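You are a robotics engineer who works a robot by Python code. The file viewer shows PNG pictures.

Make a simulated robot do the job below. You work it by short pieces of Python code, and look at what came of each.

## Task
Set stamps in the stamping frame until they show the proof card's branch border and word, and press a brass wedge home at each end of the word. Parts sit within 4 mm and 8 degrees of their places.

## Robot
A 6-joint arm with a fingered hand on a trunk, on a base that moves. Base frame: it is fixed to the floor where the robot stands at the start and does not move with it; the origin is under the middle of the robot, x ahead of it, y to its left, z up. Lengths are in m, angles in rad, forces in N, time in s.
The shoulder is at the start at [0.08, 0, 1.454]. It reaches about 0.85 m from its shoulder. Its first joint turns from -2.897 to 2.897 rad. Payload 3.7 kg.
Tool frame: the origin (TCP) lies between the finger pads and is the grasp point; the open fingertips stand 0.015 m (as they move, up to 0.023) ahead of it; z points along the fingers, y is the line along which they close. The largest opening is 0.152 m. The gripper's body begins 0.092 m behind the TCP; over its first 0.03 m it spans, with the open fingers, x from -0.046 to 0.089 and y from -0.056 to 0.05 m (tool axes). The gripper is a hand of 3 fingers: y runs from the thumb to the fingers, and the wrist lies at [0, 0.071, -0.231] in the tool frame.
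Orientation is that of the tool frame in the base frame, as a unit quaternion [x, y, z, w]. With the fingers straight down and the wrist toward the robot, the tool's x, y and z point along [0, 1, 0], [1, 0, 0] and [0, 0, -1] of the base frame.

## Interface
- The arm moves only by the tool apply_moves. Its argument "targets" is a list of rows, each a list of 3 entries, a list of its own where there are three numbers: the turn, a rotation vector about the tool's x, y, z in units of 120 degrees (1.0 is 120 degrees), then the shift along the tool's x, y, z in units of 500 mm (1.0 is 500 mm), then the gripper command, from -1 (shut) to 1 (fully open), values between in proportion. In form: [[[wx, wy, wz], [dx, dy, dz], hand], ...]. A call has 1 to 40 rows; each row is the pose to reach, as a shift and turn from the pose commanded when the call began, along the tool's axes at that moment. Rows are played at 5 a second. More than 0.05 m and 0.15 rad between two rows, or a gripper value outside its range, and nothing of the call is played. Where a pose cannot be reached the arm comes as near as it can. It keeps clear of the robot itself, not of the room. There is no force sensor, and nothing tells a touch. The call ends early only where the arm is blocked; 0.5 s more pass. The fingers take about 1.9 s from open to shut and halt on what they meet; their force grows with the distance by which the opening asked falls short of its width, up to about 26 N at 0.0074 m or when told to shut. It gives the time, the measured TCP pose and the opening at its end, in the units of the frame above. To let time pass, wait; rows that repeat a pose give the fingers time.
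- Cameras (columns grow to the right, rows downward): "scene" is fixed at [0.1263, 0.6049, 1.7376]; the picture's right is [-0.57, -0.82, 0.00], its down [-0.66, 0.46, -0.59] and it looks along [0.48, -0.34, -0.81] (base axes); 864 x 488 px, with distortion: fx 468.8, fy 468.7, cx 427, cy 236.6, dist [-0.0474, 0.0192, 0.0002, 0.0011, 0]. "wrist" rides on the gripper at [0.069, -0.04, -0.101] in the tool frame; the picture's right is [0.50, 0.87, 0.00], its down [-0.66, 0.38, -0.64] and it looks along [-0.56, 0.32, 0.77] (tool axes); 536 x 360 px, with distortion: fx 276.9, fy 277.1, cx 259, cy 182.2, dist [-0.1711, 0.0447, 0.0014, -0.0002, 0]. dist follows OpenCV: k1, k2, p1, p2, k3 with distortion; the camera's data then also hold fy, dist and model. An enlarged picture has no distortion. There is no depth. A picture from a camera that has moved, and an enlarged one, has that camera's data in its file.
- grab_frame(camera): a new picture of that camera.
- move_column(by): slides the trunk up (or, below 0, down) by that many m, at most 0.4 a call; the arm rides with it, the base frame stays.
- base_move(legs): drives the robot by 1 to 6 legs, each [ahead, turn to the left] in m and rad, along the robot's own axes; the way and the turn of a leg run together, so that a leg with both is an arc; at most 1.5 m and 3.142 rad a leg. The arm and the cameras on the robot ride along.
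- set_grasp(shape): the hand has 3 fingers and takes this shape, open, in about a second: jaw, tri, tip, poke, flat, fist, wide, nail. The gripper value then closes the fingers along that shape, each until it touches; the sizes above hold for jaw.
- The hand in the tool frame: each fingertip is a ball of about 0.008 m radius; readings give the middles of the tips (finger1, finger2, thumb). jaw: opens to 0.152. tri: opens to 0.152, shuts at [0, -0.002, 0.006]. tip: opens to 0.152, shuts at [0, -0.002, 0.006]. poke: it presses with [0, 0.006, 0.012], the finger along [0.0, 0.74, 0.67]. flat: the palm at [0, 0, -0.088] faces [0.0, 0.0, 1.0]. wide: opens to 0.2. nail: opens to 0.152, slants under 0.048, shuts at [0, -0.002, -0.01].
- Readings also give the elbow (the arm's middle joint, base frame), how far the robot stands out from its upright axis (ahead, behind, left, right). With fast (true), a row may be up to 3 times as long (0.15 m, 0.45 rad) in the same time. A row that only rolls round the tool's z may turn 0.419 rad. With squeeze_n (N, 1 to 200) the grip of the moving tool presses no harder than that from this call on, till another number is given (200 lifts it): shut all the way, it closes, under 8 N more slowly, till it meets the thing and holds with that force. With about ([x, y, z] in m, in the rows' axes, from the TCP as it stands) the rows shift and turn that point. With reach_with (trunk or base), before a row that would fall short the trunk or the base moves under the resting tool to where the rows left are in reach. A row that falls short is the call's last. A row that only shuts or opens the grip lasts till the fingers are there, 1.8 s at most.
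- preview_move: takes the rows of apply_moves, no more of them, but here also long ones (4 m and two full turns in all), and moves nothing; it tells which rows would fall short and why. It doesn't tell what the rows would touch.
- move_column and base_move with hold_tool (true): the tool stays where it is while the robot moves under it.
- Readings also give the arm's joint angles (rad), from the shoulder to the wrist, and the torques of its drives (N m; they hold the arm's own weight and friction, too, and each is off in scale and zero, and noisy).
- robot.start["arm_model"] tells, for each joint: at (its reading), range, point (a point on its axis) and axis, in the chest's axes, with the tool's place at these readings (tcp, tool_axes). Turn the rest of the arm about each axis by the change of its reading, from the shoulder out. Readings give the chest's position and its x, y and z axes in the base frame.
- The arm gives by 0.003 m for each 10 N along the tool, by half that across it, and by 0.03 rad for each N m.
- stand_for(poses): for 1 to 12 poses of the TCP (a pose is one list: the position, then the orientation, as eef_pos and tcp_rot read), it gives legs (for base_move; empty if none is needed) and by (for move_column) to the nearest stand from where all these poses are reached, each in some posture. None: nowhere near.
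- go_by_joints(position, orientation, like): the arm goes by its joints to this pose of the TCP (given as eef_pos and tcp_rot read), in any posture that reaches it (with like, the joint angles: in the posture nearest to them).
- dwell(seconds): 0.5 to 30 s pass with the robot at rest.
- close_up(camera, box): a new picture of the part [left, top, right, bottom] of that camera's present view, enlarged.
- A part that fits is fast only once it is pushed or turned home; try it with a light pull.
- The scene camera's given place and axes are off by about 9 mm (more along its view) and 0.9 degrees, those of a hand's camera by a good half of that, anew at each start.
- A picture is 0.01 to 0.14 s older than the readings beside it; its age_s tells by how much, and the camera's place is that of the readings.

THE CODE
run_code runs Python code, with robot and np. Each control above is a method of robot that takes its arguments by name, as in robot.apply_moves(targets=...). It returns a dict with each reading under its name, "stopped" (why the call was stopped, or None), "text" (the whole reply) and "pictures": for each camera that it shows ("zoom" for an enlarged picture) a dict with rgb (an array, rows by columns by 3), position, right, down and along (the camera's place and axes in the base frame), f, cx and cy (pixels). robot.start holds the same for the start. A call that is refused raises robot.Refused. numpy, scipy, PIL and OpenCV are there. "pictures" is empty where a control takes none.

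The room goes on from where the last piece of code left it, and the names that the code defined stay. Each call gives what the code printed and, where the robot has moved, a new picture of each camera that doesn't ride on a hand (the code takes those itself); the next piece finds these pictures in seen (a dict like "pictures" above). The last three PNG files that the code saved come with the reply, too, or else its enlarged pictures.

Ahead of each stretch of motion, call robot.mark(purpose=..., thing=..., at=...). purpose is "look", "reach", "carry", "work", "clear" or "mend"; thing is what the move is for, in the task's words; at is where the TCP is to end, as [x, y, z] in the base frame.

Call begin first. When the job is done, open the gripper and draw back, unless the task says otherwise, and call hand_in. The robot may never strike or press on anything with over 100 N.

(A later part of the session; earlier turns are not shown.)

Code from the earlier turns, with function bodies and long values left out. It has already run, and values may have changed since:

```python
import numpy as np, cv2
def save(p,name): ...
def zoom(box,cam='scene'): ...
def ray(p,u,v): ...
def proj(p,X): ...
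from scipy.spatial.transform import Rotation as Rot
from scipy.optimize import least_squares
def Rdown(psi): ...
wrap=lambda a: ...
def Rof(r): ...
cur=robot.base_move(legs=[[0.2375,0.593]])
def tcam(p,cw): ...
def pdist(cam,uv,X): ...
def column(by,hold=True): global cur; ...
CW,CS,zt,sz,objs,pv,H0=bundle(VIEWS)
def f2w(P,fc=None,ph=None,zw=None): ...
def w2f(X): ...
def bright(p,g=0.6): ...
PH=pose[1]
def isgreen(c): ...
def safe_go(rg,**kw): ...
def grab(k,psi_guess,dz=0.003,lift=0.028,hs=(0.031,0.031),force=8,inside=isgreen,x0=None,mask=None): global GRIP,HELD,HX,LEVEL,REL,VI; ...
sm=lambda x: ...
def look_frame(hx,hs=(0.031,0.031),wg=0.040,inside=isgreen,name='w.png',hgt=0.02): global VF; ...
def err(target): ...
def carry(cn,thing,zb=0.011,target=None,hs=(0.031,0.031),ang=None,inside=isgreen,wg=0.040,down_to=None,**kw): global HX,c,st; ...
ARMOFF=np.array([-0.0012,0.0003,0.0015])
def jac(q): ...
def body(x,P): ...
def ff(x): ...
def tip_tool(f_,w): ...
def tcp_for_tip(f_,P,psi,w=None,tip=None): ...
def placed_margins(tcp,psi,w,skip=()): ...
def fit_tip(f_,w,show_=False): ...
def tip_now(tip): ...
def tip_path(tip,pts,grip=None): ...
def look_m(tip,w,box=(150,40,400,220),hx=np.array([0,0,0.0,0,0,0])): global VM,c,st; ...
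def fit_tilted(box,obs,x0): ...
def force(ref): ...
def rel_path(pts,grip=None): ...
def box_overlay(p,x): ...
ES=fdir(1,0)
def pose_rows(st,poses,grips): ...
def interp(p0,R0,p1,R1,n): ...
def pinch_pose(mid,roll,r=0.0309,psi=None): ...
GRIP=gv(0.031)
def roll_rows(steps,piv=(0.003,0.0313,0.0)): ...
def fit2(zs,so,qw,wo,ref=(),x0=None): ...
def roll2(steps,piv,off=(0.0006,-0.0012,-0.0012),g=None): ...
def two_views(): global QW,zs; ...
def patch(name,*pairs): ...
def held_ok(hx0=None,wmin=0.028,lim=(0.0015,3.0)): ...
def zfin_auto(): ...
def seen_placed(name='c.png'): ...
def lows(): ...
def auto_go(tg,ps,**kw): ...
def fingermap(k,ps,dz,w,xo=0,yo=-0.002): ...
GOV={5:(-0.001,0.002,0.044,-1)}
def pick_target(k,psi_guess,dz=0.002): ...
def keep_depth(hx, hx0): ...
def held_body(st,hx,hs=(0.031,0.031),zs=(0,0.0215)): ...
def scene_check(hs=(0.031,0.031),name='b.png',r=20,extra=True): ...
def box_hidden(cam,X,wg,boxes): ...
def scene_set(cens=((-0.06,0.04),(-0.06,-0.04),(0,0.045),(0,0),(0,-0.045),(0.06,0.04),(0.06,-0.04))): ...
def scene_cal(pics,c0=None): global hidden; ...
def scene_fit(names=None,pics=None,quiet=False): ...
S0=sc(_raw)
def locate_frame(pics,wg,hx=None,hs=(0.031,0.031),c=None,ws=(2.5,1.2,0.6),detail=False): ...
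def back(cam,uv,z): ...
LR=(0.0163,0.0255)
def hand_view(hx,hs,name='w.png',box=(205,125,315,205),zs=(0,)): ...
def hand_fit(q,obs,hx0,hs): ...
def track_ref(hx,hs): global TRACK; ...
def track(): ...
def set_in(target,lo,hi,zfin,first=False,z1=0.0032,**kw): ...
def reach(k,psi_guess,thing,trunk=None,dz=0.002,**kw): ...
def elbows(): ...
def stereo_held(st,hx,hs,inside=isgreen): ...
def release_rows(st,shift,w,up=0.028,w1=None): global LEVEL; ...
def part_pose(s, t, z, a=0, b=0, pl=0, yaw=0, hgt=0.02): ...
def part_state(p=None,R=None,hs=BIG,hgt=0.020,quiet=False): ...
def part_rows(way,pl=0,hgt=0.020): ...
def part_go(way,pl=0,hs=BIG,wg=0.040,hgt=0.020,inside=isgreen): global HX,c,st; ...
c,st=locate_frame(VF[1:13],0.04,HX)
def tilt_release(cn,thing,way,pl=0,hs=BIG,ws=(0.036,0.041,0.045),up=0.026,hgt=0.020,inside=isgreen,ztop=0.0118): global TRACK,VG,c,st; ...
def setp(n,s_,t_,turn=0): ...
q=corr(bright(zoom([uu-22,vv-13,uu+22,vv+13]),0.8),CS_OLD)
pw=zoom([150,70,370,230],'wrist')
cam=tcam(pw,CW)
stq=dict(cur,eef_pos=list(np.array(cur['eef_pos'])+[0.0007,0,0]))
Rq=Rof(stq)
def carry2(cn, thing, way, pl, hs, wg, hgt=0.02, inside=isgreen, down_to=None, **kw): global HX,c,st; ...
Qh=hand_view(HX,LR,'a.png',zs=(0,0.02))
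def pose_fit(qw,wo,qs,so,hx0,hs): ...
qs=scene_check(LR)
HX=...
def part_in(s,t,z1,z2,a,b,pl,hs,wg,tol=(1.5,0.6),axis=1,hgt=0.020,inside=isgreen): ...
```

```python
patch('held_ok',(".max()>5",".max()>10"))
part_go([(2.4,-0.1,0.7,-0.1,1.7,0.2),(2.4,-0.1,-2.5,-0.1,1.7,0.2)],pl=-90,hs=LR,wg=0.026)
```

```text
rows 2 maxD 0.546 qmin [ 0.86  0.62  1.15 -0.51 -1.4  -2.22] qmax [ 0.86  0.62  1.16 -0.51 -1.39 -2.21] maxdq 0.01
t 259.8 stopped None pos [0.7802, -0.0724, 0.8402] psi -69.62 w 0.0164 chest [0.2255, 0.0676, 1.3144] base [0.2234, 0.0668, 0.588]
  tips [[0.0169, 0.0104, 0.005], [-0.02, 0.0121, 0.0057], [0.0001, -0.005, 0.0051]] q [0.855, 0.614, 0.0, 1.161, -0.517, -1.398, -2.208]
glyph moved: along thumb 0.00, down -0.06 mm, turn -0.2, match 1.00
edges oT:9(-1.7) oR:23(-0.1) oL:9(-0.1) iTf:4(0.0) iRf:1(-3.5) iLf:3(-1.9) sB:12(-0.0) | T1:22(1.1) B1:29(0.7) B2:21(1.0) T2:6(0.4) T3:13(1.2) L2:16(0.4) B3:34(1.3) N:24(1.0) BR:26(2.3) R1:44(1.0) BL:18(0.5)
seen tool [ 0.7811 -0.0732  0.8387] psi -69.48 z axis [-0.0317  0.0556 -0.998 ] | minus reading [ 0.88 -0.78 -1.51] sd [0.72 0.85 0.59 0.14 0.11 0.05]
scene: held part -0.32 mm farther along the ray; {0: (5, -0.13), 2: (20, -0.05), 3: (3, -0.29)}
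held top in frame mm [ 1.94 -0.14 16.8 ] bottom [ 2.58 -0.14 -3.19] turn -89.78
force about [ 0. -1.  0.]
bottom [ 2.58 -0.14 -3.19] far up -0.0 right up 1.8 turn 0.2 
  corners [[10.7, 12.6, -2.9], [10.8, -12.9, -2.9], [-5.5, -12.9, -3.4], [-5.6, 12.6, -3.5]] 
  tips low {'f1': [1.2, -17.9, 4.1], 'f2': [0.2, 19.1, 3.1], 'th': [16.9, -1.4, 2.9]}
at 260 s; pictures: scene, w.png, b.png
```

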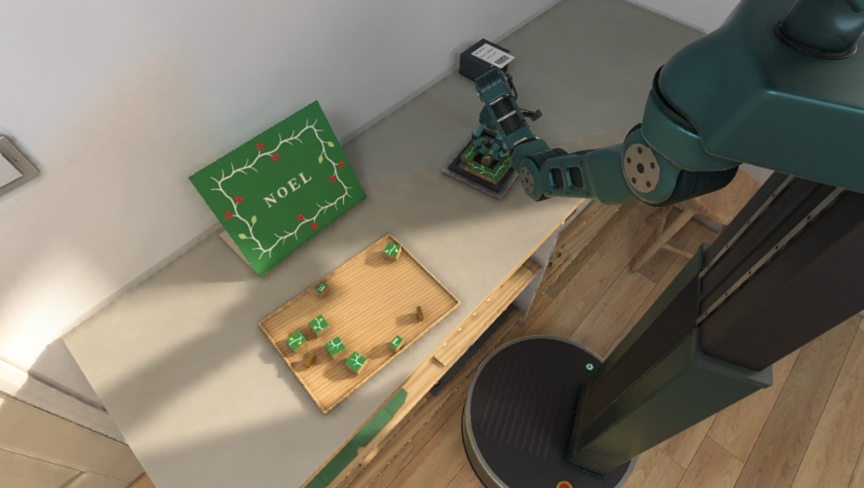

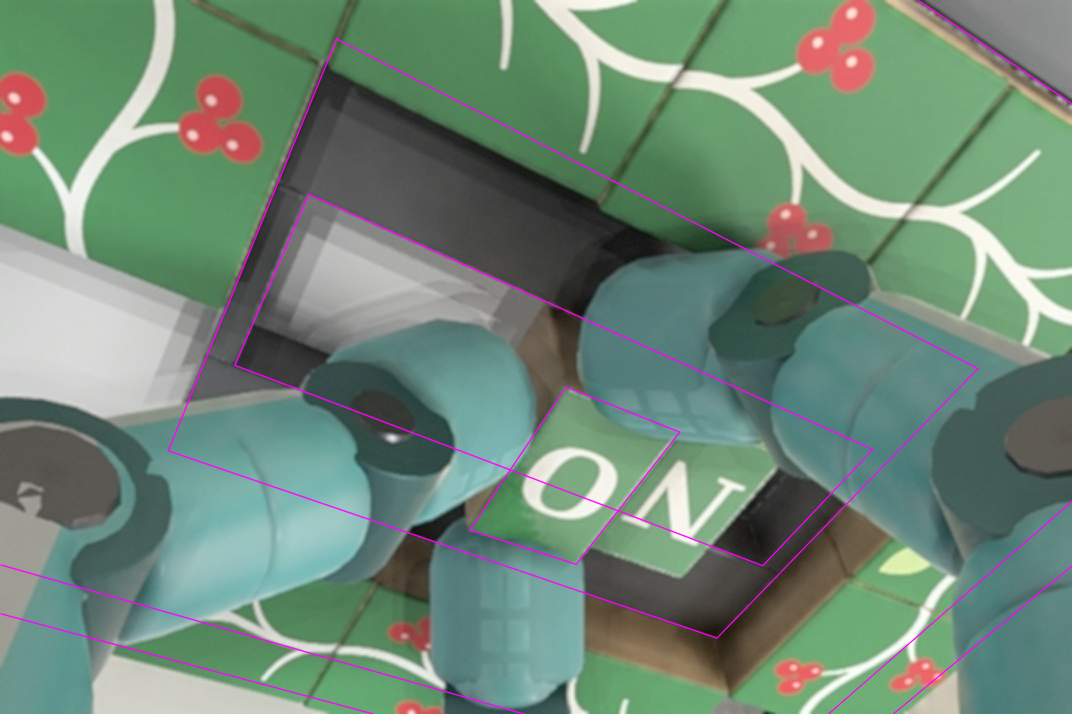

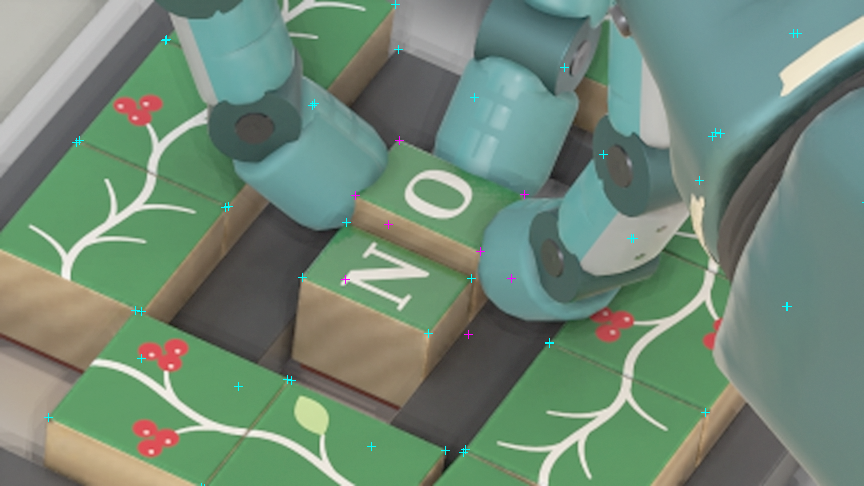

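```python
part_go([(0.3,-0.1,-2.8,0,0.8),(-3.5,-0.1,-2.7,0,0),(-7.2,-0.1,-2.6,0,0),(-9.3,-0.1,-2.6,0,0)],pl=-90,hs=LR,wg=0.026)
```

```text
rows 4 maxD 0.547 qmin [ 0.85  0.61  1.14 -0.5  -1.43 -2.22] qmax [ 0.86  0.62  1.17 -0.49 -1.4  -2.21] maxdq 0.02
t 261.1 stopped None pos [0.7749, -0.0625, 0.8413] psi -69.72 w 0.0164 chest [0.2255, 0.0677, 1.3144] base [0.2234, 0.0668, 0.588]
  tips [[0.0169, 0.0104, 0.005], [-0.02, 0.0121, 0.0057], [0.0001, -0.005, 0.0051]] q [0.85, 0.607, 0.0, 1.187, -0.492, -1.435, -2.217]
glyph moved: along thumb 0.00, down -0.06 mm, turn -0.2, match 1.00
edges oT:10(-1.7) oR:24(0.2) oL:8(0.1) iTf:7(-0.0) iRf:4(-2.2) iLf:3(-2.0) sB:18(-0.2) | T1:14(0.6) B1:36(0.5) B2:33(0.7) T2:9(0.7) T3:10(0.7) L2:24(0.7) B3:29(1.9) BR:14(1.8) R1:54(0.3) BL:34(0.7)
seen tool [ 0.7767 -0.0633  0.8404] psi -69.57 z axis [-0.0401  0.081  -0.9959] | minus reading [ 1.82 -0.83 -0.87] sd [0.65 0.83 0.57 0.14 0.1  0.04]
scene: held part -0.43 mm farther along the ray; {0: (4, -0.1), 2: (20, -0.01), 3: (3, -0.37)}
held top in frame mm [-8.74 -0.6  18.91] bottom [-8.64 -0.58 -1.09] turn -89.85
force about [-0. -0. -1.]
bottom [-8.64 -0.58 -1.09] far up 0.1 right up 0.3 turn 0.2 
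  corners [[-0.5, 12.2, -1.0], [-0.5, -13.3, -1.1], [-16.8, -13.3, -1.2], [-16.8, 12.2, -1.1]] 
  tips low {'f1': [-9.7, -18.3, 6.1], 'f2': [-10.7, 18.7, 5.2], 'th': [6.0, -1.8, 4.5]}
at 261 s; pictures: scene, w.png, b.png
```

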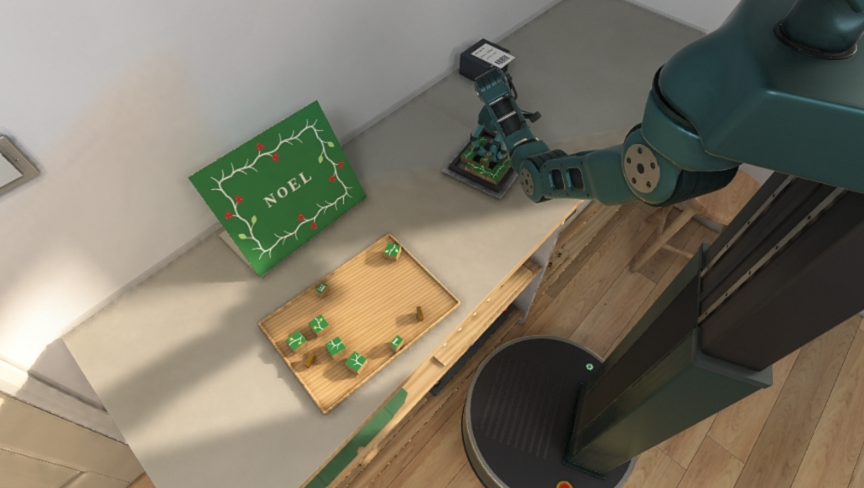

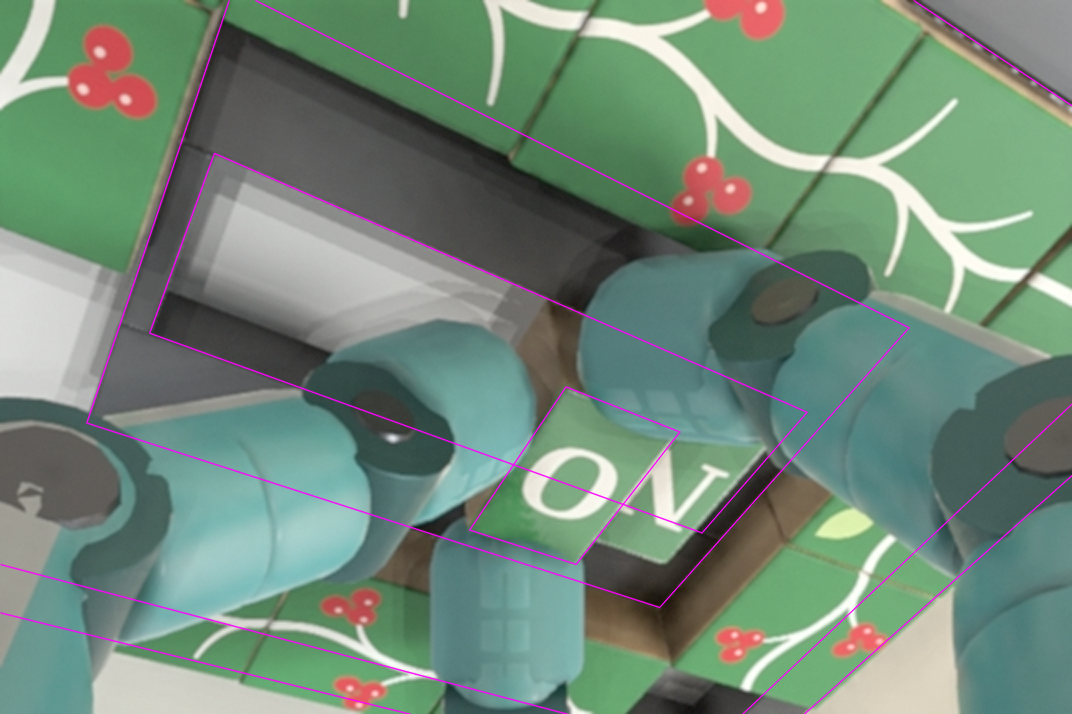

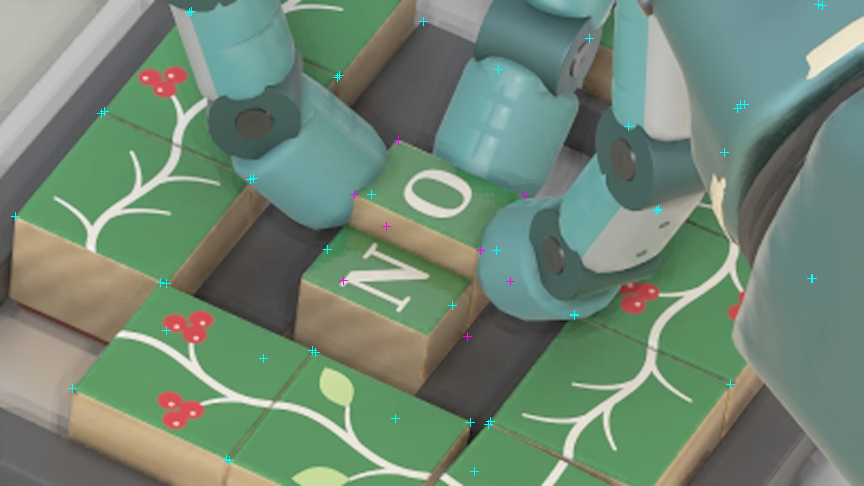

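```python
setp('N',-25.8,-0.2)
tilt_release('O','letter O stamp',[(-9.5,-0.2,-2.4,0.1,0.3,0.2)],pl=-90,hs=LR,ws=(0.031,0.034,0.038))
```

```text
t 263.8 stopped None pos [0.7749, -0.0636, 0.8679] psi -68.57 w 0.0377 chest [0.2255, 0.0677, 1.3144] base [0.2234, 0.0668, 0.588]
  tips [[0.0237, 0.0146, 0.0075], [-0.0255, 0.014, 0.0067], [0.0001, -0.027, 0.0064]] q [0.82, 0.569, 0.0, 1.335, -0.555, -1.477, -2.25]
edges oT:12(-1.4) oR:29(0.6) oL:13(1.0) iTf:9(0.4) iLf:4(-0.1) sTf:3(-1.9) sB:12(-0.4) | T1:26(0.8) B1:34(1.0) B2:29(1.0) T2:10(4.1) T3:4(2.3) L2:34(0.6) B3:24(1.0) N:16(1.8) BR:3(3.8) R1:48(0.5) BL:45(1.1)
seen tool [ 0.7769 -0.0635  0.8657] psi -68.36 z axis [-0.004   0.0037 -1.    ] | minus reading [ 2.04  0.09 -2.24] sd [0.79 1.03 0.68 0.2  0.14 0.06]
fit 0.7740 -0.0536 z 0.8356 ang -68.97 edges [87 50 22 84] med mm 0.032
O placed at mm [-8.91  0.06] turn -0.6 free fit [-8.62 -0.46 12.73]
fit 0.7681 -0.0367 z 0.8345 ang 20.65 edges [62 43  0 34] med mm 0.035
N placed at mm [-26.36   0.13] turn -0.9 free fit [-26.49   0.27  11.57]
at 264 s; pictures: scene, rel.png, b.png
```

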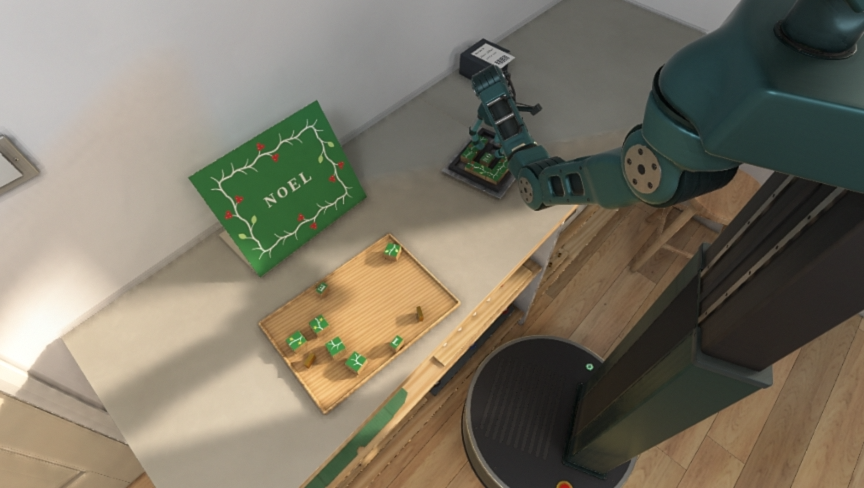

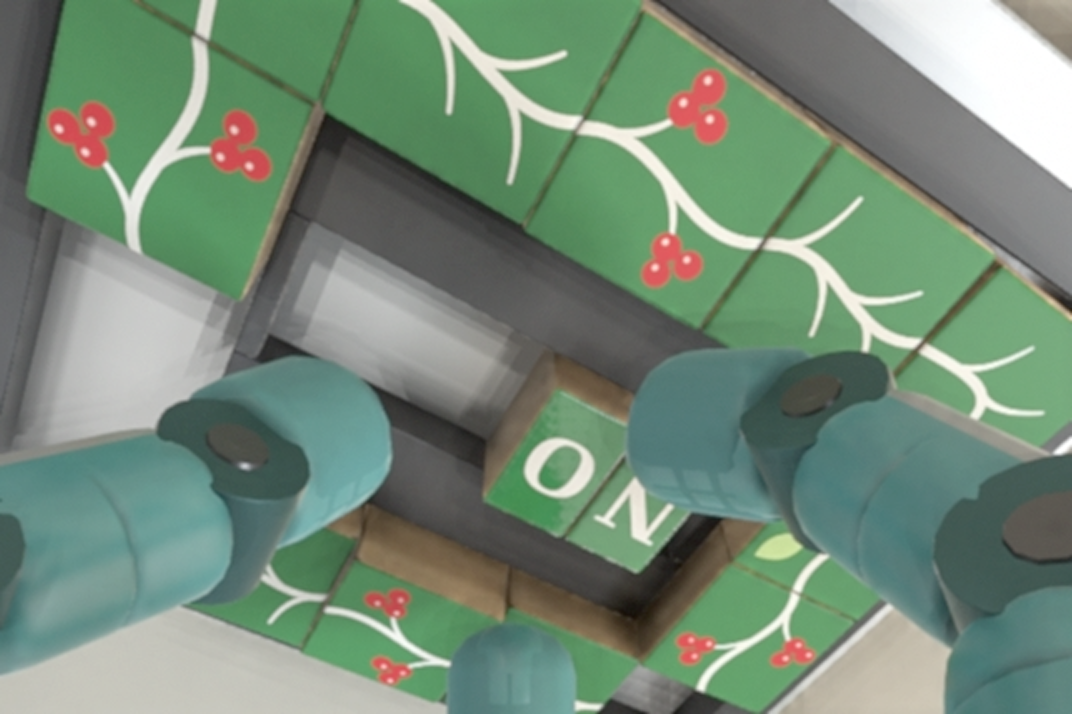

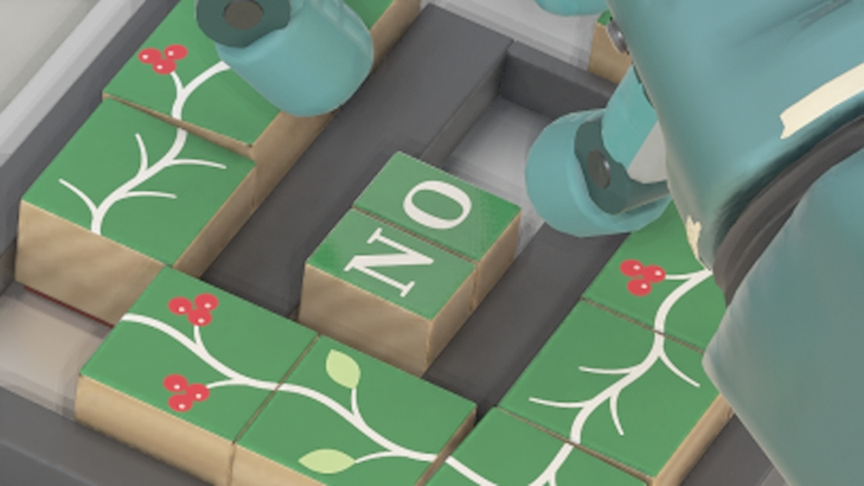

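```python
def tip_rows(i,way,R=None):
    # way: frame mm of the fingertip's lowest point
    R0=Rof(st);R=R0 if R is None else R;tp=np.array(cur['fingertips'][i]);n=len(way);v_=Rot.from_matrix(R0.T@R).as_rotvec();poses=[]
    for j,w in enumerate(way):
        Rj=R0@Rot.from_rotvec(v_*min(1,(j+1)/2)).as_matrix();poses.append((f2w(np.array(w)*1e-3+[0,0,0.0073])-Rj@tp,Rj))
    return poses
print(np.round(w2f(np.array(st['eef_pos'])+Rof(st)@np.array(cur['fingertips'][1]))*1e3-[0,0,7.3],1))
R=Rot.from_rotvec(-ES*np.radians(5)).as_matrix()@Rof(st)
poses=tip_rows(1,[(-6.5,31,27),(-1.8,37.5,21),(-1.3,38,15),(-1.3,38,11.2)],R)
robot.mark(purpose='mend',thing='berry stamp',at=list(map(float,poses[-1][0])));TQ1=cur['joint torques']
safe_go((pose_rows(st,poses,[GRIP]*4),GRIP));force(TQ1)
uu,vv=proj(S0,f2w([0,0.04,0.01])[None])[0];save(bright(zoom([uu-22,vv-13,uu+22,vv+13]),0.65),'b.png');save(cv2.resize(bright(zoom([170,150,350,270],'wrist'),0.7)['rgb'],None,fx=2,fy=2,interpolation=cv2.INTER_CUBIC),'a.png')
```

```text
[-12.3  24.1  28.8]
t 265.0 stopped None pos [0.7929, -0.0698, 0.8534] psi -68.68 w 0.0376 chest [0.2254, 0.0677, 1.3144] base [0.2234, 0.0668, 0.588]
  tips [[0.0237, 0.0146, 0.0075], [-0.0244, 0.014, 0.0066], [0.0001, -0.027, 0.0064]] q [0.799, 0.686, 0.0, 1.058, -0.614, -1.405, -2.194]
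force about [0. 0. 1.]
at 265 s; pictures: scene, b.png, a.png
```

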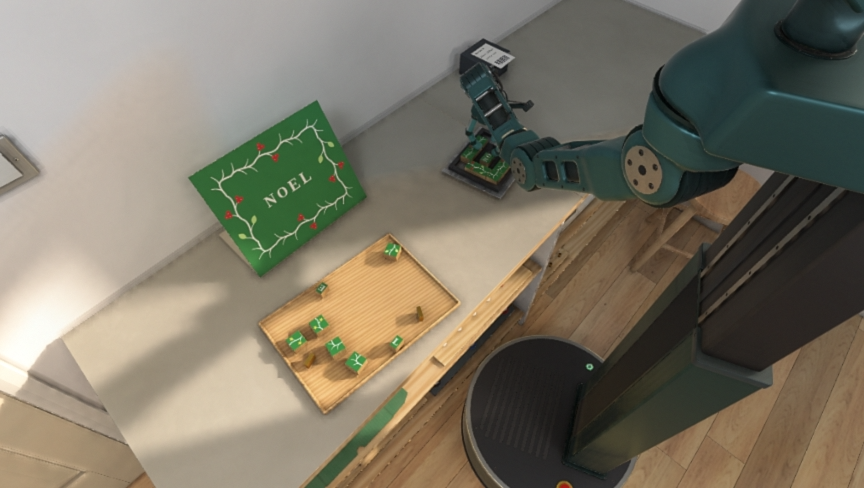

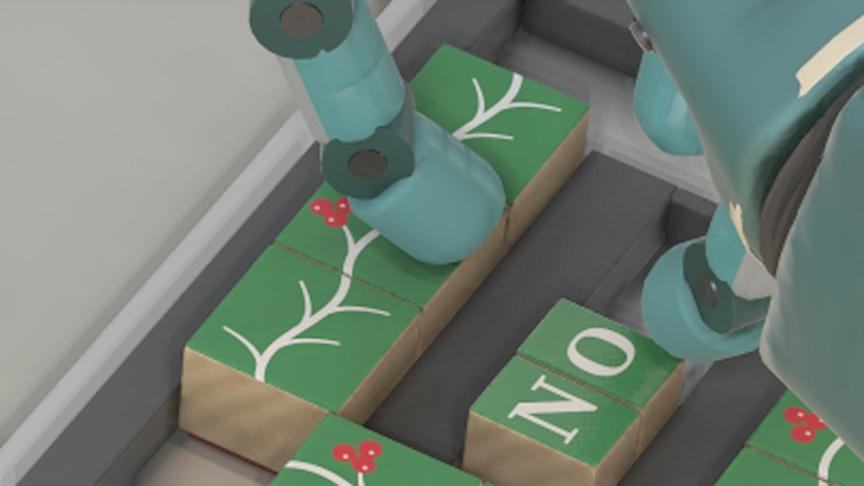

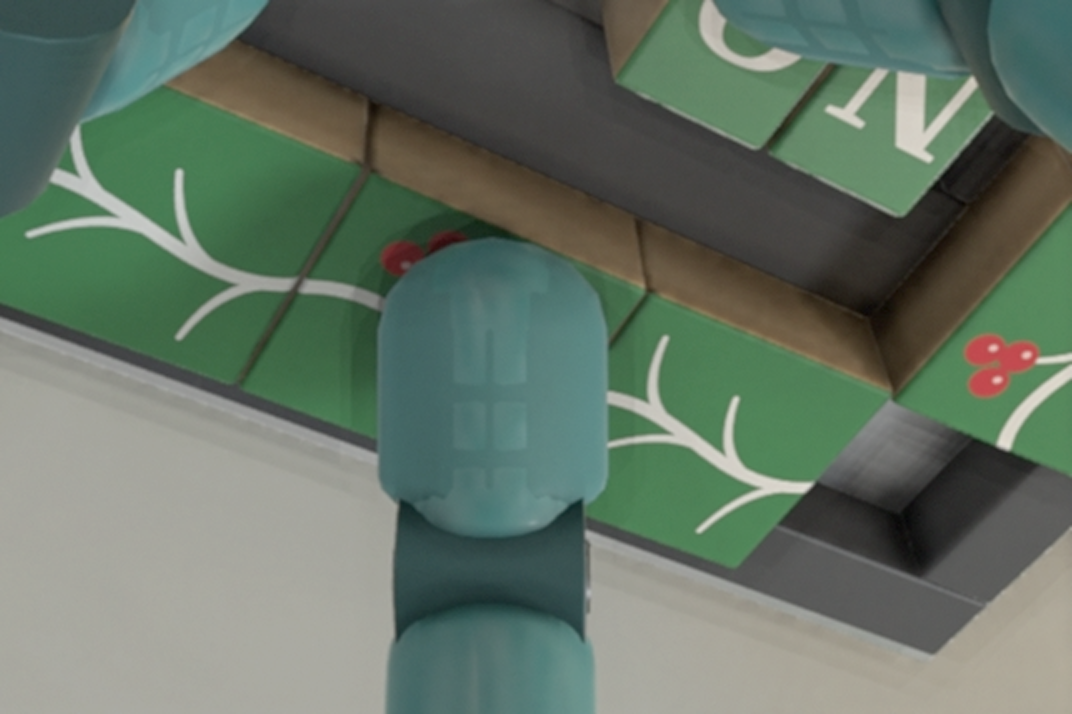

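```python
patch('tilt_release',("G+=[gv(ws[0]),gv(ws[1]),gv(ws[1])]+[gv(ws[2])]*3","G+=[gv(ws[0])]+[gv(ws[1])]*4+[gv(ws[2])]"))
MOVING=set();GOV[2]=(0,0.0065,0.038,0)
reach(2,24.5,'letter E stamp',dz=0.0035);SP=scene_fit(['N','O','T1','T3']);seen_placed()
```

```text
grasp 2 (0, 0.0065, 0.038, 0) {'f1-2': -0.0, 'f2-2': -0.0}
turn 93 bulge 0.00 max lean 0 (end need 0) step 0.042 0.118 rows 19 maxD 0.550 qmin [-0.26  0.38  1.12 -0.6  -1.55 -2.72] qmax [ 0.82  0.66  1.72 -0.28 -1.19 -2.21] maxdq 0.12
t 269.1 stopped None pos [0.6807, 0.5053, 0.8538] psi 24.34 w 0.0376 chest [0.2254, 0.068, 1.3144] base [0.2234, 0.0668, 0.588]
  tips [[0.0237, 0.0146, 0.0075], [-0.0244, 0.014, 0.0066], [0.0001, -0.027, 0.0064]] q [-0.26, 0.62, 0.0, 1.189, -0.29, -1.171, -2.7]
seen tool [0.6809 0.5065 0.8536] psi 24.47 z axis [ 0.0015 -0.0073 -1.    ] | minus reading [ 0.2159  1.2061 -0.1845] | stamps {2: 61, 8: 62, 9: 91, 13: 94, 18: 26} med 0.11
fit 0.6750 0.5014 z 0.8319 ang 24.62 edges [ 7 16 13 26] med mm 0.049
  moved by mm 0.02 -0.02 deg 0.1
N [-26.44  -0.08] turn -0.5 [56  0 84 76] 
O [-9.1   0.01] turn -1.3 [73 70  0 66] 
T1 [-33.03  48.01] turn 0.4 [51  0 42 39] 
T3 [30.43 47.89] turn 0.4 [31 30 49  0]
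at 269 s; pictures: scene, w.png, c.png
```

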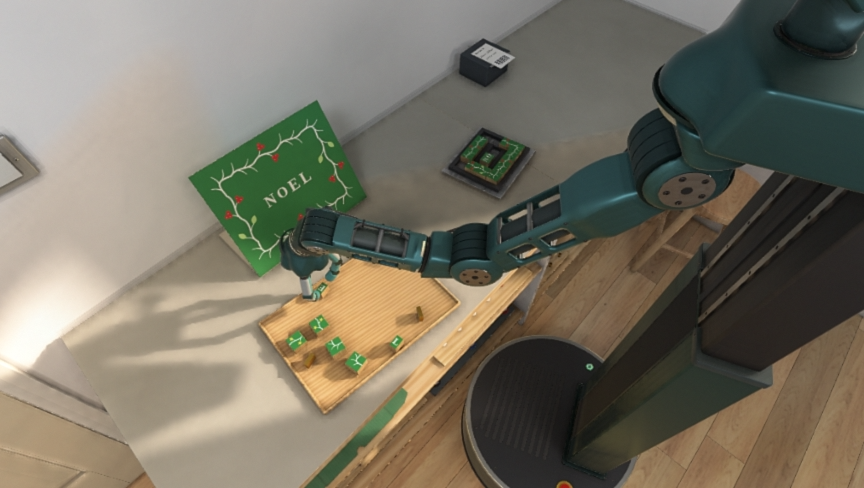

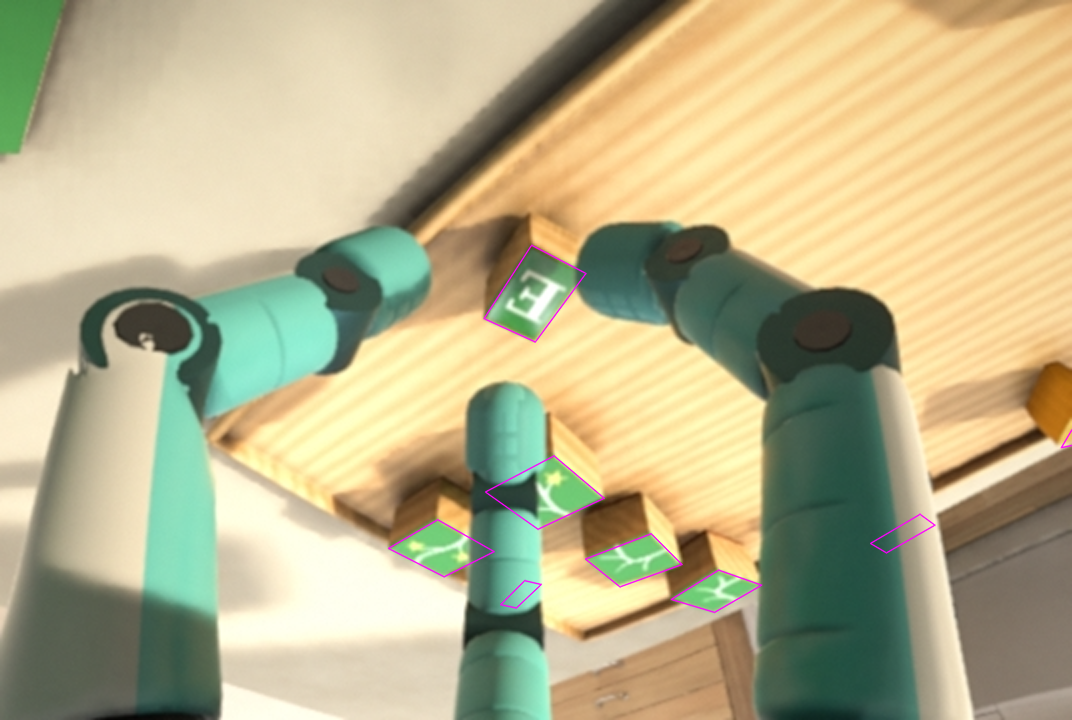

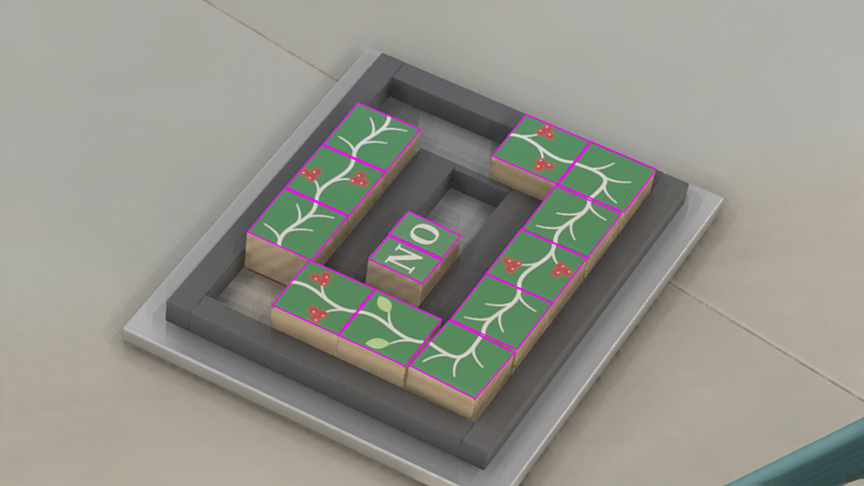

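```python
GOV[2]=(0,0.0085,0.038,0)
grab(2,24.5,dz=0.003,hs=LR,force=8,x0=[0,0.0095,0.001,0.04,0,0]);Qh=hand_view(HX,LR,'a.png',zs=(0,0.02))
```

```text
grasp 2 (0, 0.0085, 0.038, 0) {'f1-2': -0.1, 'f2-2': -0.1}
down mm [  1.76  -1.56 -18.7 ] deg 0.15
t 273.0 stopped None pos [0.6811, 0.5036, 0.8647] psi 24.75 w 0.0152 chest [0.2253, 0.0678, 1.3143] base [0.2234, 0.0668, 0.588]
  tips [[0.0192, 0.0104, 0.0055], [-0.0188, 0.0104, 0.0061], [0.0003, -0.0066, 0.0046]] q [-0.255, 0.62, 0.0, 1.225, -0.278, -1.204, -2.724]
held mm [ 4.45  6.61 -3.3 ] tilt/yaw deg [11.88  3.84 -2.03] edges [10 25 42 28] med mm 0.049
design heading minus hand heading 92.0
at 273 s; pictures: scene, w.png, a.png
```

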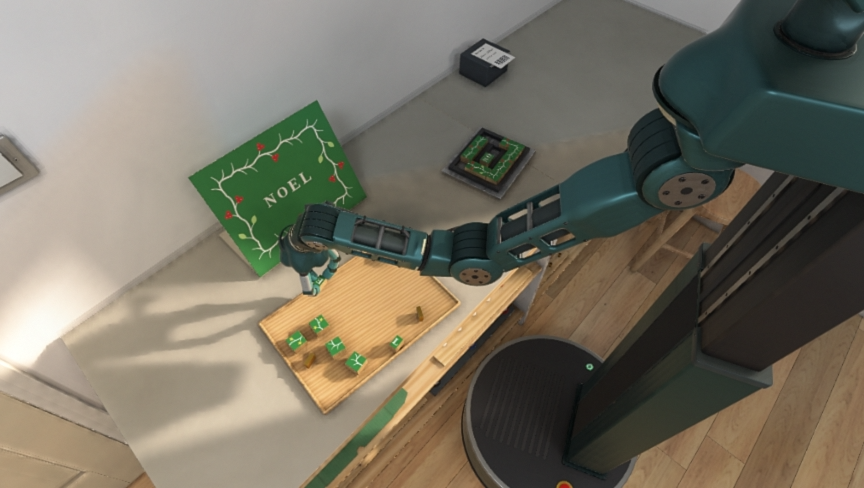

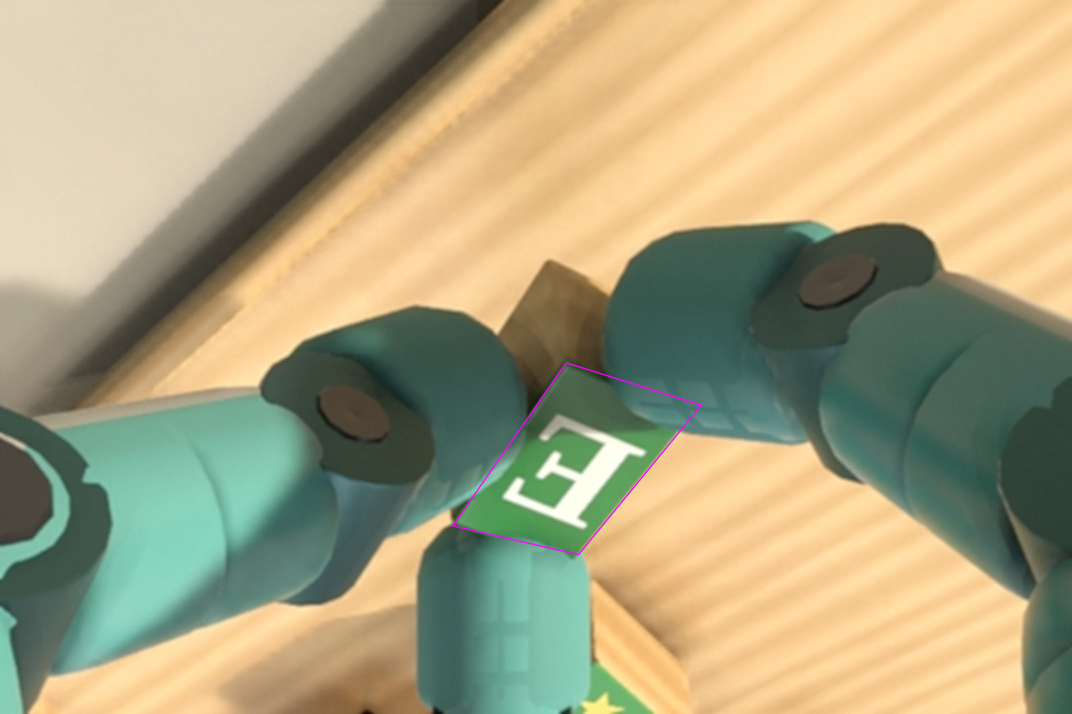

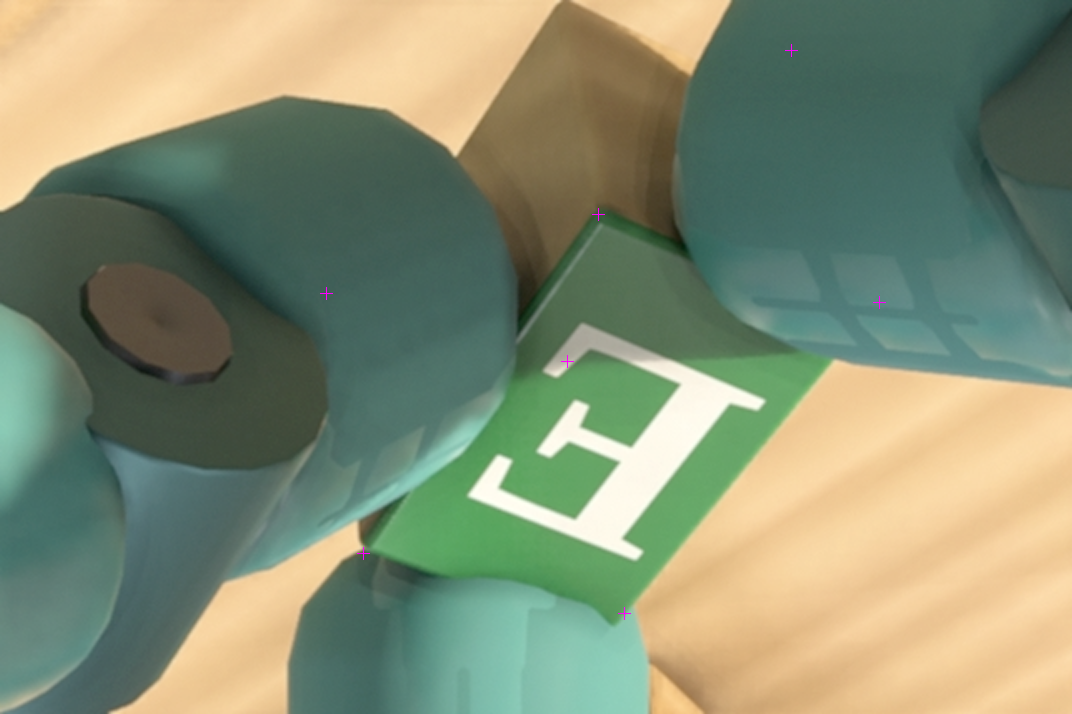

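```python
HX=hand_fit(Qh,[((1,-1,0),(605,206)),((-1,-1,0),(365,546)),((-1,1,0),(614,626)),((1,-1,0.02),(566,-3))],np.array([0.0005,0.009,0.002,0.06,0,0]),LR)
track_ref(HX,LR);MOVING={'N','O'}
carry2('E','letter E stamp',(11.5,0,19),-90,LR,0.026);Qh=hand_view(HX,LR,'a.png',box=(205,115,315,195),zs=(0,0.02));qs=scene_check(LR)
```

```text
held mm [0.73 8.88 2.01] deg [5.91 0.22 0.26] max res 1.5
turn -93 bulge 0.00 max lean 0 (end need 0) step 0.043 0.118 rows 18 maxD 0.532 qmin [-0.26  0.37  1.25 -0.55 -1.58 -2.73] qmax [ 0.85  0.62  1.77 -0.28 -1.22 -2.26] maxdq 0.13
t 277.1 stopped None pos [0.7851, -0.0775, 0.8648] psi -68.21 w 0.0154 chest [0.2255, 0.0674, 1.3144] base [0.2234, 0.0668, 0.588]
  tips [[0.0188, 0.0111, 0.005], [-0.018, 0.0113, 0.0052], [0.0003, -0.0058, 0.0056]] q [0.843, 0.607, 0.0, 1.257, -0.548, -1.422, -2.25]
glyph moved: along thumb -0.47, down -0.38 mm, turn 1.3, match 0.94
edges oT:9(-1.8) oR:47(0.1) oL:8(0.7) iTf:5(-0.0) iLf:4(-0.6) sB:21(0.1) | T1:37(1.5) B1:31(1.3) B2:29(1.2) T2:6(2.8) T3:2(2.8) L2:13(0.2) B3:30(0.5) BR:18(1.9) R1:42(0.6) BL:31(0.7)
seen tool [ 0.7873 -0.0779  0.8634] psi -67.99 z axis [ 0.0001  0.0037 -1.    ] | minus reading [ 2.17 -0.4  -1.4 ] sd [0.84 1.01 0.75 0.19 0.14 0.07]
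scene: held part -1.03 mm farther along the ray; {0: (2, 0.68), 2: (20, 0.28), 3: (5, -0.35)}
held top in frame mm [10.86  1.58 39.7 ] bottom [12.85  1.52 19.8 ] turn -91.13
bottom [12.85  1.52 19.8 ] far up -0.2 right up 5.7 turn -1.1 
  corners [[21.2, 14.1, 20.6], [20.7, -11.4, 20.6], [4.5, -11.1, 19.0], [5.0, 14.4, 19.0]] 
  tips low {'f1': [7.9, -16.0, 28.0], 'f2': [7.4, 20.8, 27.9], 'th': [24.7, 2.6, 27.4]}
at 277 s; pictures: scene, w.png, a.png, b.png
```

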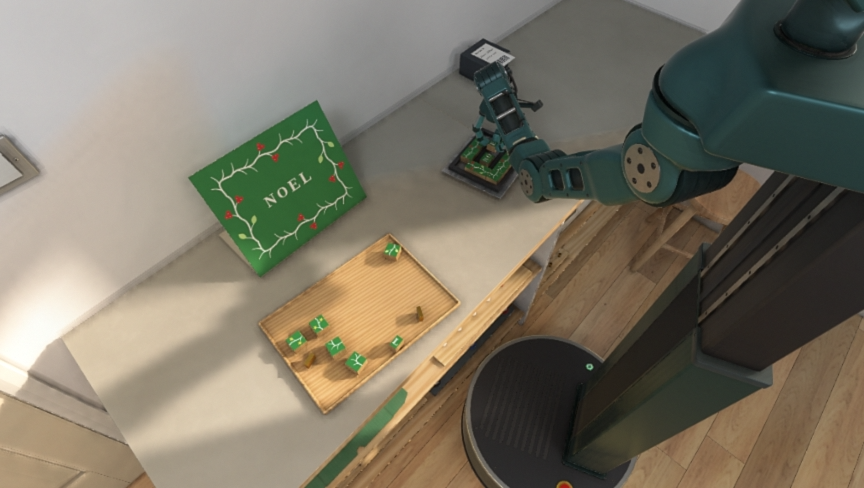

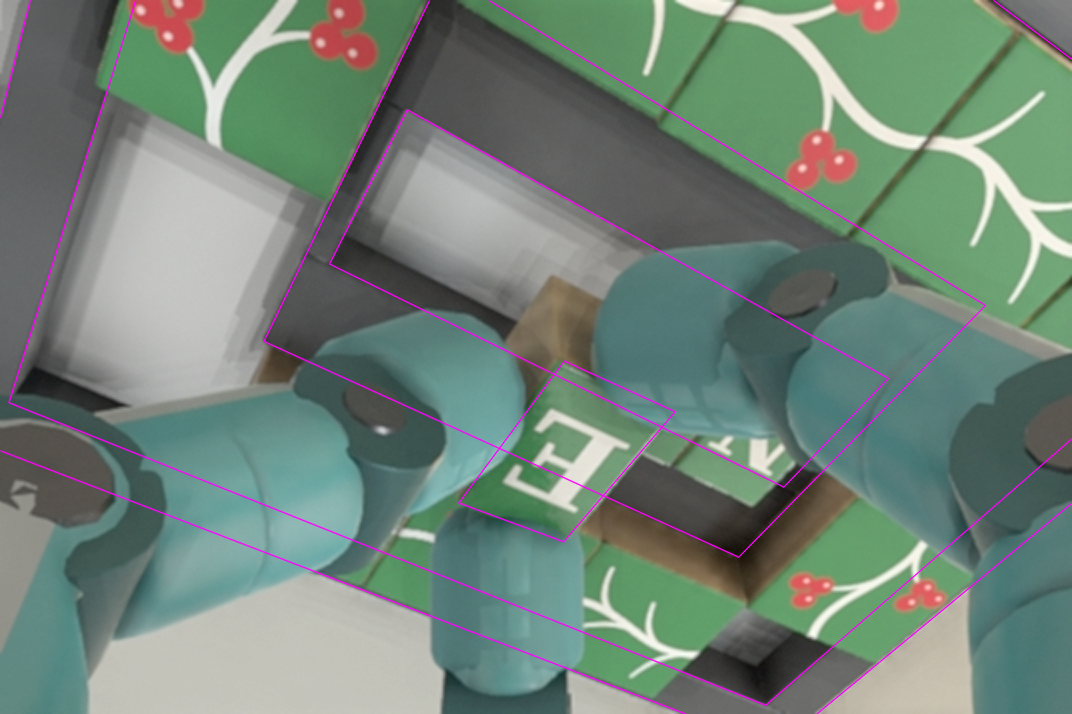

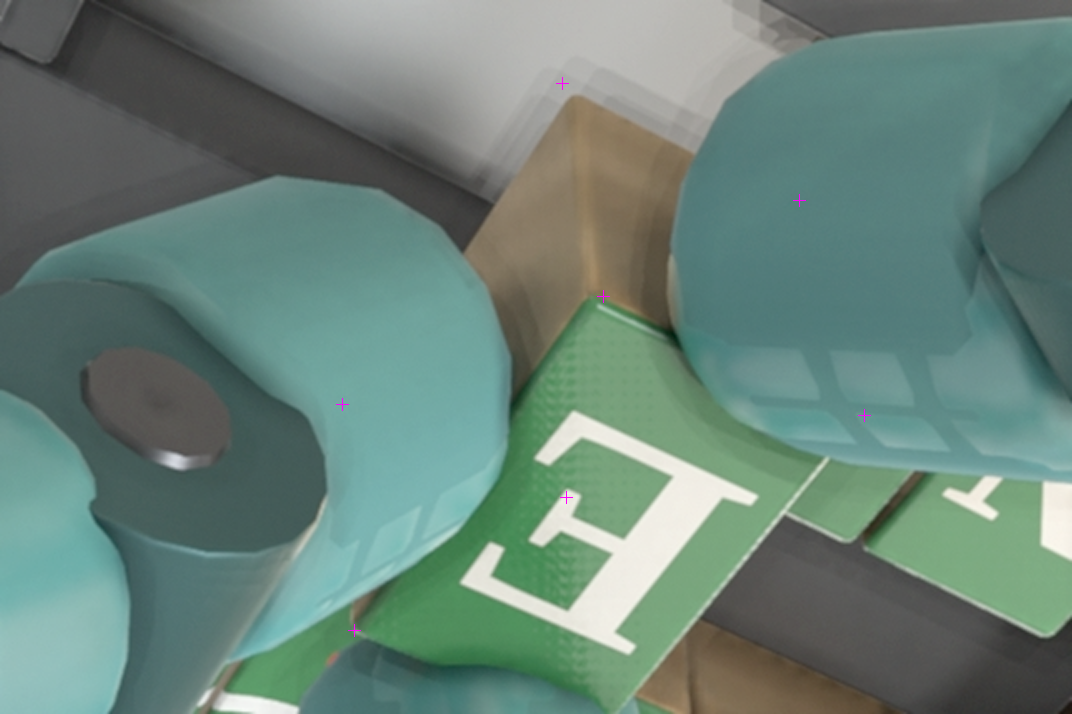

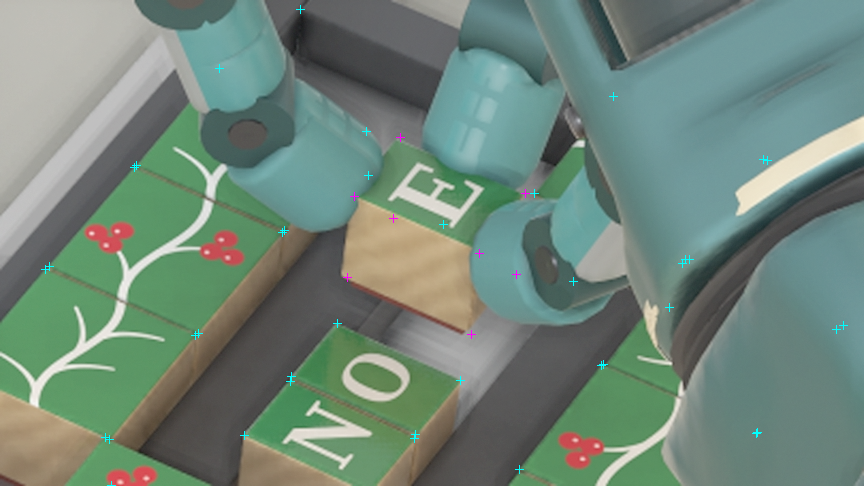

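```python
HX=pose_fit(Qh,[((1,-1,0),(592,295)),((-1,-1,0),(355,630)),((1,-1,0.02),(576,93))],qs,[((-1,1,0),(354,196)),((-1,-1,0),(400,139)),((-1,1,0.02),(342,277)),((1,1,0.02),(467,328))],HX,LR)
track_ref(HX,LR);part_state(hs=LR)
print(part_in(10.0,0,3.4,-2.6,0,0.5,-90,LR,0.026,tol=(1.5,0.55)))
```

```text
held mm [1.03 8.06 0.78] deg [1.85 0.37 0.23] max res 1.3
bottom [11.41  1.72 19.74] far up -0.3 right up 1.7 turn 0.2 
  corners [[19.5, 14.5, 19.9], [19.6, -11.0, 20.0], [3.3, -11.0, 19.6], [3.2, 14.5, 19.4]] 
  tips low {'f1': [7.9, -16.0, 28.0], 'f2': [7.4, 20.8, 27.9], 'th': [24.7, 2.6, 27.4]}
rows 3 maxD 0.539 qmin [ 0.85  0.6   1.2  -0.53 -1.41 -2.25] qmax [ 0.85  0.61  1.24 -0.53 -1.38 -2.23] maxdq 0.02
t 278.2 stopped None pos [0.7838, -0.078, 0.8471] psi -68.10 w 0.0154 chest [0.2256, 0.0677, 1.3144] base [0.2234, 0.0668, 0.588]
  tips [[0.0188, 0.0111, 0.005], [-0.018, 0.0113, 0.0052], [0.0003, -0.0058, 0.0056]] q [0.85, 0.6, 0.0, 1.208, -0.532, -1.381, -2.229]
glyph moved: along thumb 0.02, down 0.01 mm, turn -0.1, match 1.00
edges oT:8(-2.0) oR:39(0.1) oL:7(0.6) iTf:4(-0.4) iRf:2(-3.3) iLf:4(-0.8) sB:18(0.1) | T1:25(1.2) B1:30(0.9) B2:23(1.2) T2:3(0.7) T3:10(0.8) L2:13(0.2) B3:33(0.8) N:16(1.3) BR:22(2.3) R1:50(1.2) BL:16(0.8) O:12(1.0)
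seen tool [ 0.7856 -0.0771  0.8461] psi -68.00 z axis [-0.0021  0.0205 -0.9998] | minus reading [ 1.77  0.9  -1.03] sd [0.74 0.93 0.62 0.16 0.12 0.05]
scene: held part 0.10 mm farther along the ray; {0: (2, -0.24), 2: (20, -0.04), 3: (3, -0.41)}
held top in frame mm [ 9.4   0.58 22.45] bottom [9.65 0.57 2.45] turn -89.74
force about [-1.  2.  2.]
bottom [9.65 0.57 2.45] far up -0.0 right up 0.7 turn 0.3 
  corners [[17.7, 13.4, 2.5], [17.9, -12.1, 2.6], [1.6, -12.2, 2.4], [1.4, 13.3, 2.3]] 
  tips low {'f1': [6.4, -17.2, 10.8], 'f2': [6.0, 19.6, 10.8], 'th': [23.2, 1.4, 9.9]}
rows 1 maxD 0.539 qmin [ 0.85  0.6   1.2  -0.53 -1.37 -2.23] qmax [ 0.85  0.6   1.2  -0.53 -1.37 -2.23] maxdq 0.00
t 278.9 stopped None pos [0.7834, -0.0788, 0.8483] psi -68.10 w 0.0157 chest [0.2255, 0.0676, 1.3144] base [0.2234, 0.0668, 0.588]
  tips [[0.0188, 0.0111, 0.005], [-0.018, 0.0113, 0.0052], [0.0003, -0.0058, 0.0056]] q [0.853, 0.599, 0.0, 1.21, -0.531, -1.379, -2.232]
glyph moved: along thumb 0.00, down -0.04 mm, turn -0.1, match 1.00
edges oT:8(-2.1) oR:41(0.5) oL:7(0.7) iTf:4(-0.3) iRf:3(-2.8) iLf:4(-0.8) sR:3(-1.1) sB:14(0.1) | T1:25(1.1) B1:30(0.9) B2:23(1.0) T2:3(0.5) T3:10(0.5) L2:14(0.4) B3:37(1.1) N:16(1.5) BR:16(3.6) R1:49(0.6) BL:15(0.9) O:14(0.8)
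seen tool [ 0.7849 -0.0779  0.8461] psi -68.00 z axis [-0.      0.0194 -0.9998] | minus reading [ 1.51  0.9  -2.18] sd [0.74 0.92 0.62 0.16 0.12 0.05]
scene: held part -0.01 mm farther along the ray; {0: (2, -0.21), 2: (20, -0.01), 3: (4, -0.43)}
held top in frame mm [ 9.95 -0.37 22.61] bottom [10.24 -0.35  2.61] turn -89.78
force about [ 0. -2. -2.]
bottom [10.24 -0.35  2.61] far up 0.0 right up 0.8 turn 0.2 
  corners [[18.3, 12.4, 2.7], [18.4, -13.1, 2.7], [2.1, -13.1, 2.5], [2.0, 12.4, 2.5]] 
  tips low {'f1': [7.0, -18.1, 10.8], 'f2': [6.5, 18.7, 10.8], 'th': [23.7, 0.5, 10.0]}
rows 2 maxD 0.541 qmin [ 0.85  0.6   1.19 -0.53 -1.36 -2.22] qmax [ 0.85  0.6   1.2  -0.53 -1.36 -2.22] maxdq 0.01
t 279.8 stopped None pos [0.7827, -0.0788, 0.8431] psi -68.10 w 0.0158 chest [0.2255, 0.0676, 1.3144] base [0.2234, 0.0668, 0.588]
  tips [[0.0188, 0.0111, 0.005], [-0.018, 0.0113, 0.0052], [0.0003, -0.0058, 0.0056]] q [0.852, 0.595, 0.0, 1.196, -0.534, -1.365, -2.222]
glyph moved: along thumb 0.07, down -0.05 mm, turn 0.2, match 1.00
edges oT:7(-2.3) oR:35(0.1) oL:7(0.1) iTf:4(-0.5) iRf:2(-2.9) iLf:3(-1.1) sR:1(-2.4) sB:11(0.2) | T1:25(1.2) B1:27(1.1) B2:23(1.0) T2:4(0.6) T3:12(0.8) L2:13(0.2) B3:35(0.7) N:16(1.3) BR:25(2.0) R1:45(0.5) BL:13(1.4) O:24(0.9)
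seen tool [ 0.7847 -0.0779  0.8408] psi -67.93 z axis [-0.0021  0.0217 -0.9998] | minus reading [ 2.04  0.93 -2.26] sd [0.77 0.85 0.64 0.13 0.12 0.05]
scene: held part 0.05 mm farther along the ray; {0: (2, -0.13), 2: (20, 0.01), 3: (4, -0.33)}
held top in frame mm [ 9.77 -0.5  17.33] bottom [10.   -0.51 -2.67] turn -89.96
force about [-0.  1.  1.]
bottom [10.   -0.51 -2.67] far up -0.0 right up 0.7 turn 0.0 
  corners [[18.1, 12.2, -2.6], [18.2, -13.3, -2.6], [1.9, -13.3, -2.8], [1.8, 12.2, -2.8]] 
  tips low {'f1': [6.9, -18.3, 5.5], 'f2': [6.4, 18.5, 5.6], 'th': [23.6, 0.3, 4.7]}
True
at 280 s; pictures: scene, w.png, b.png
```

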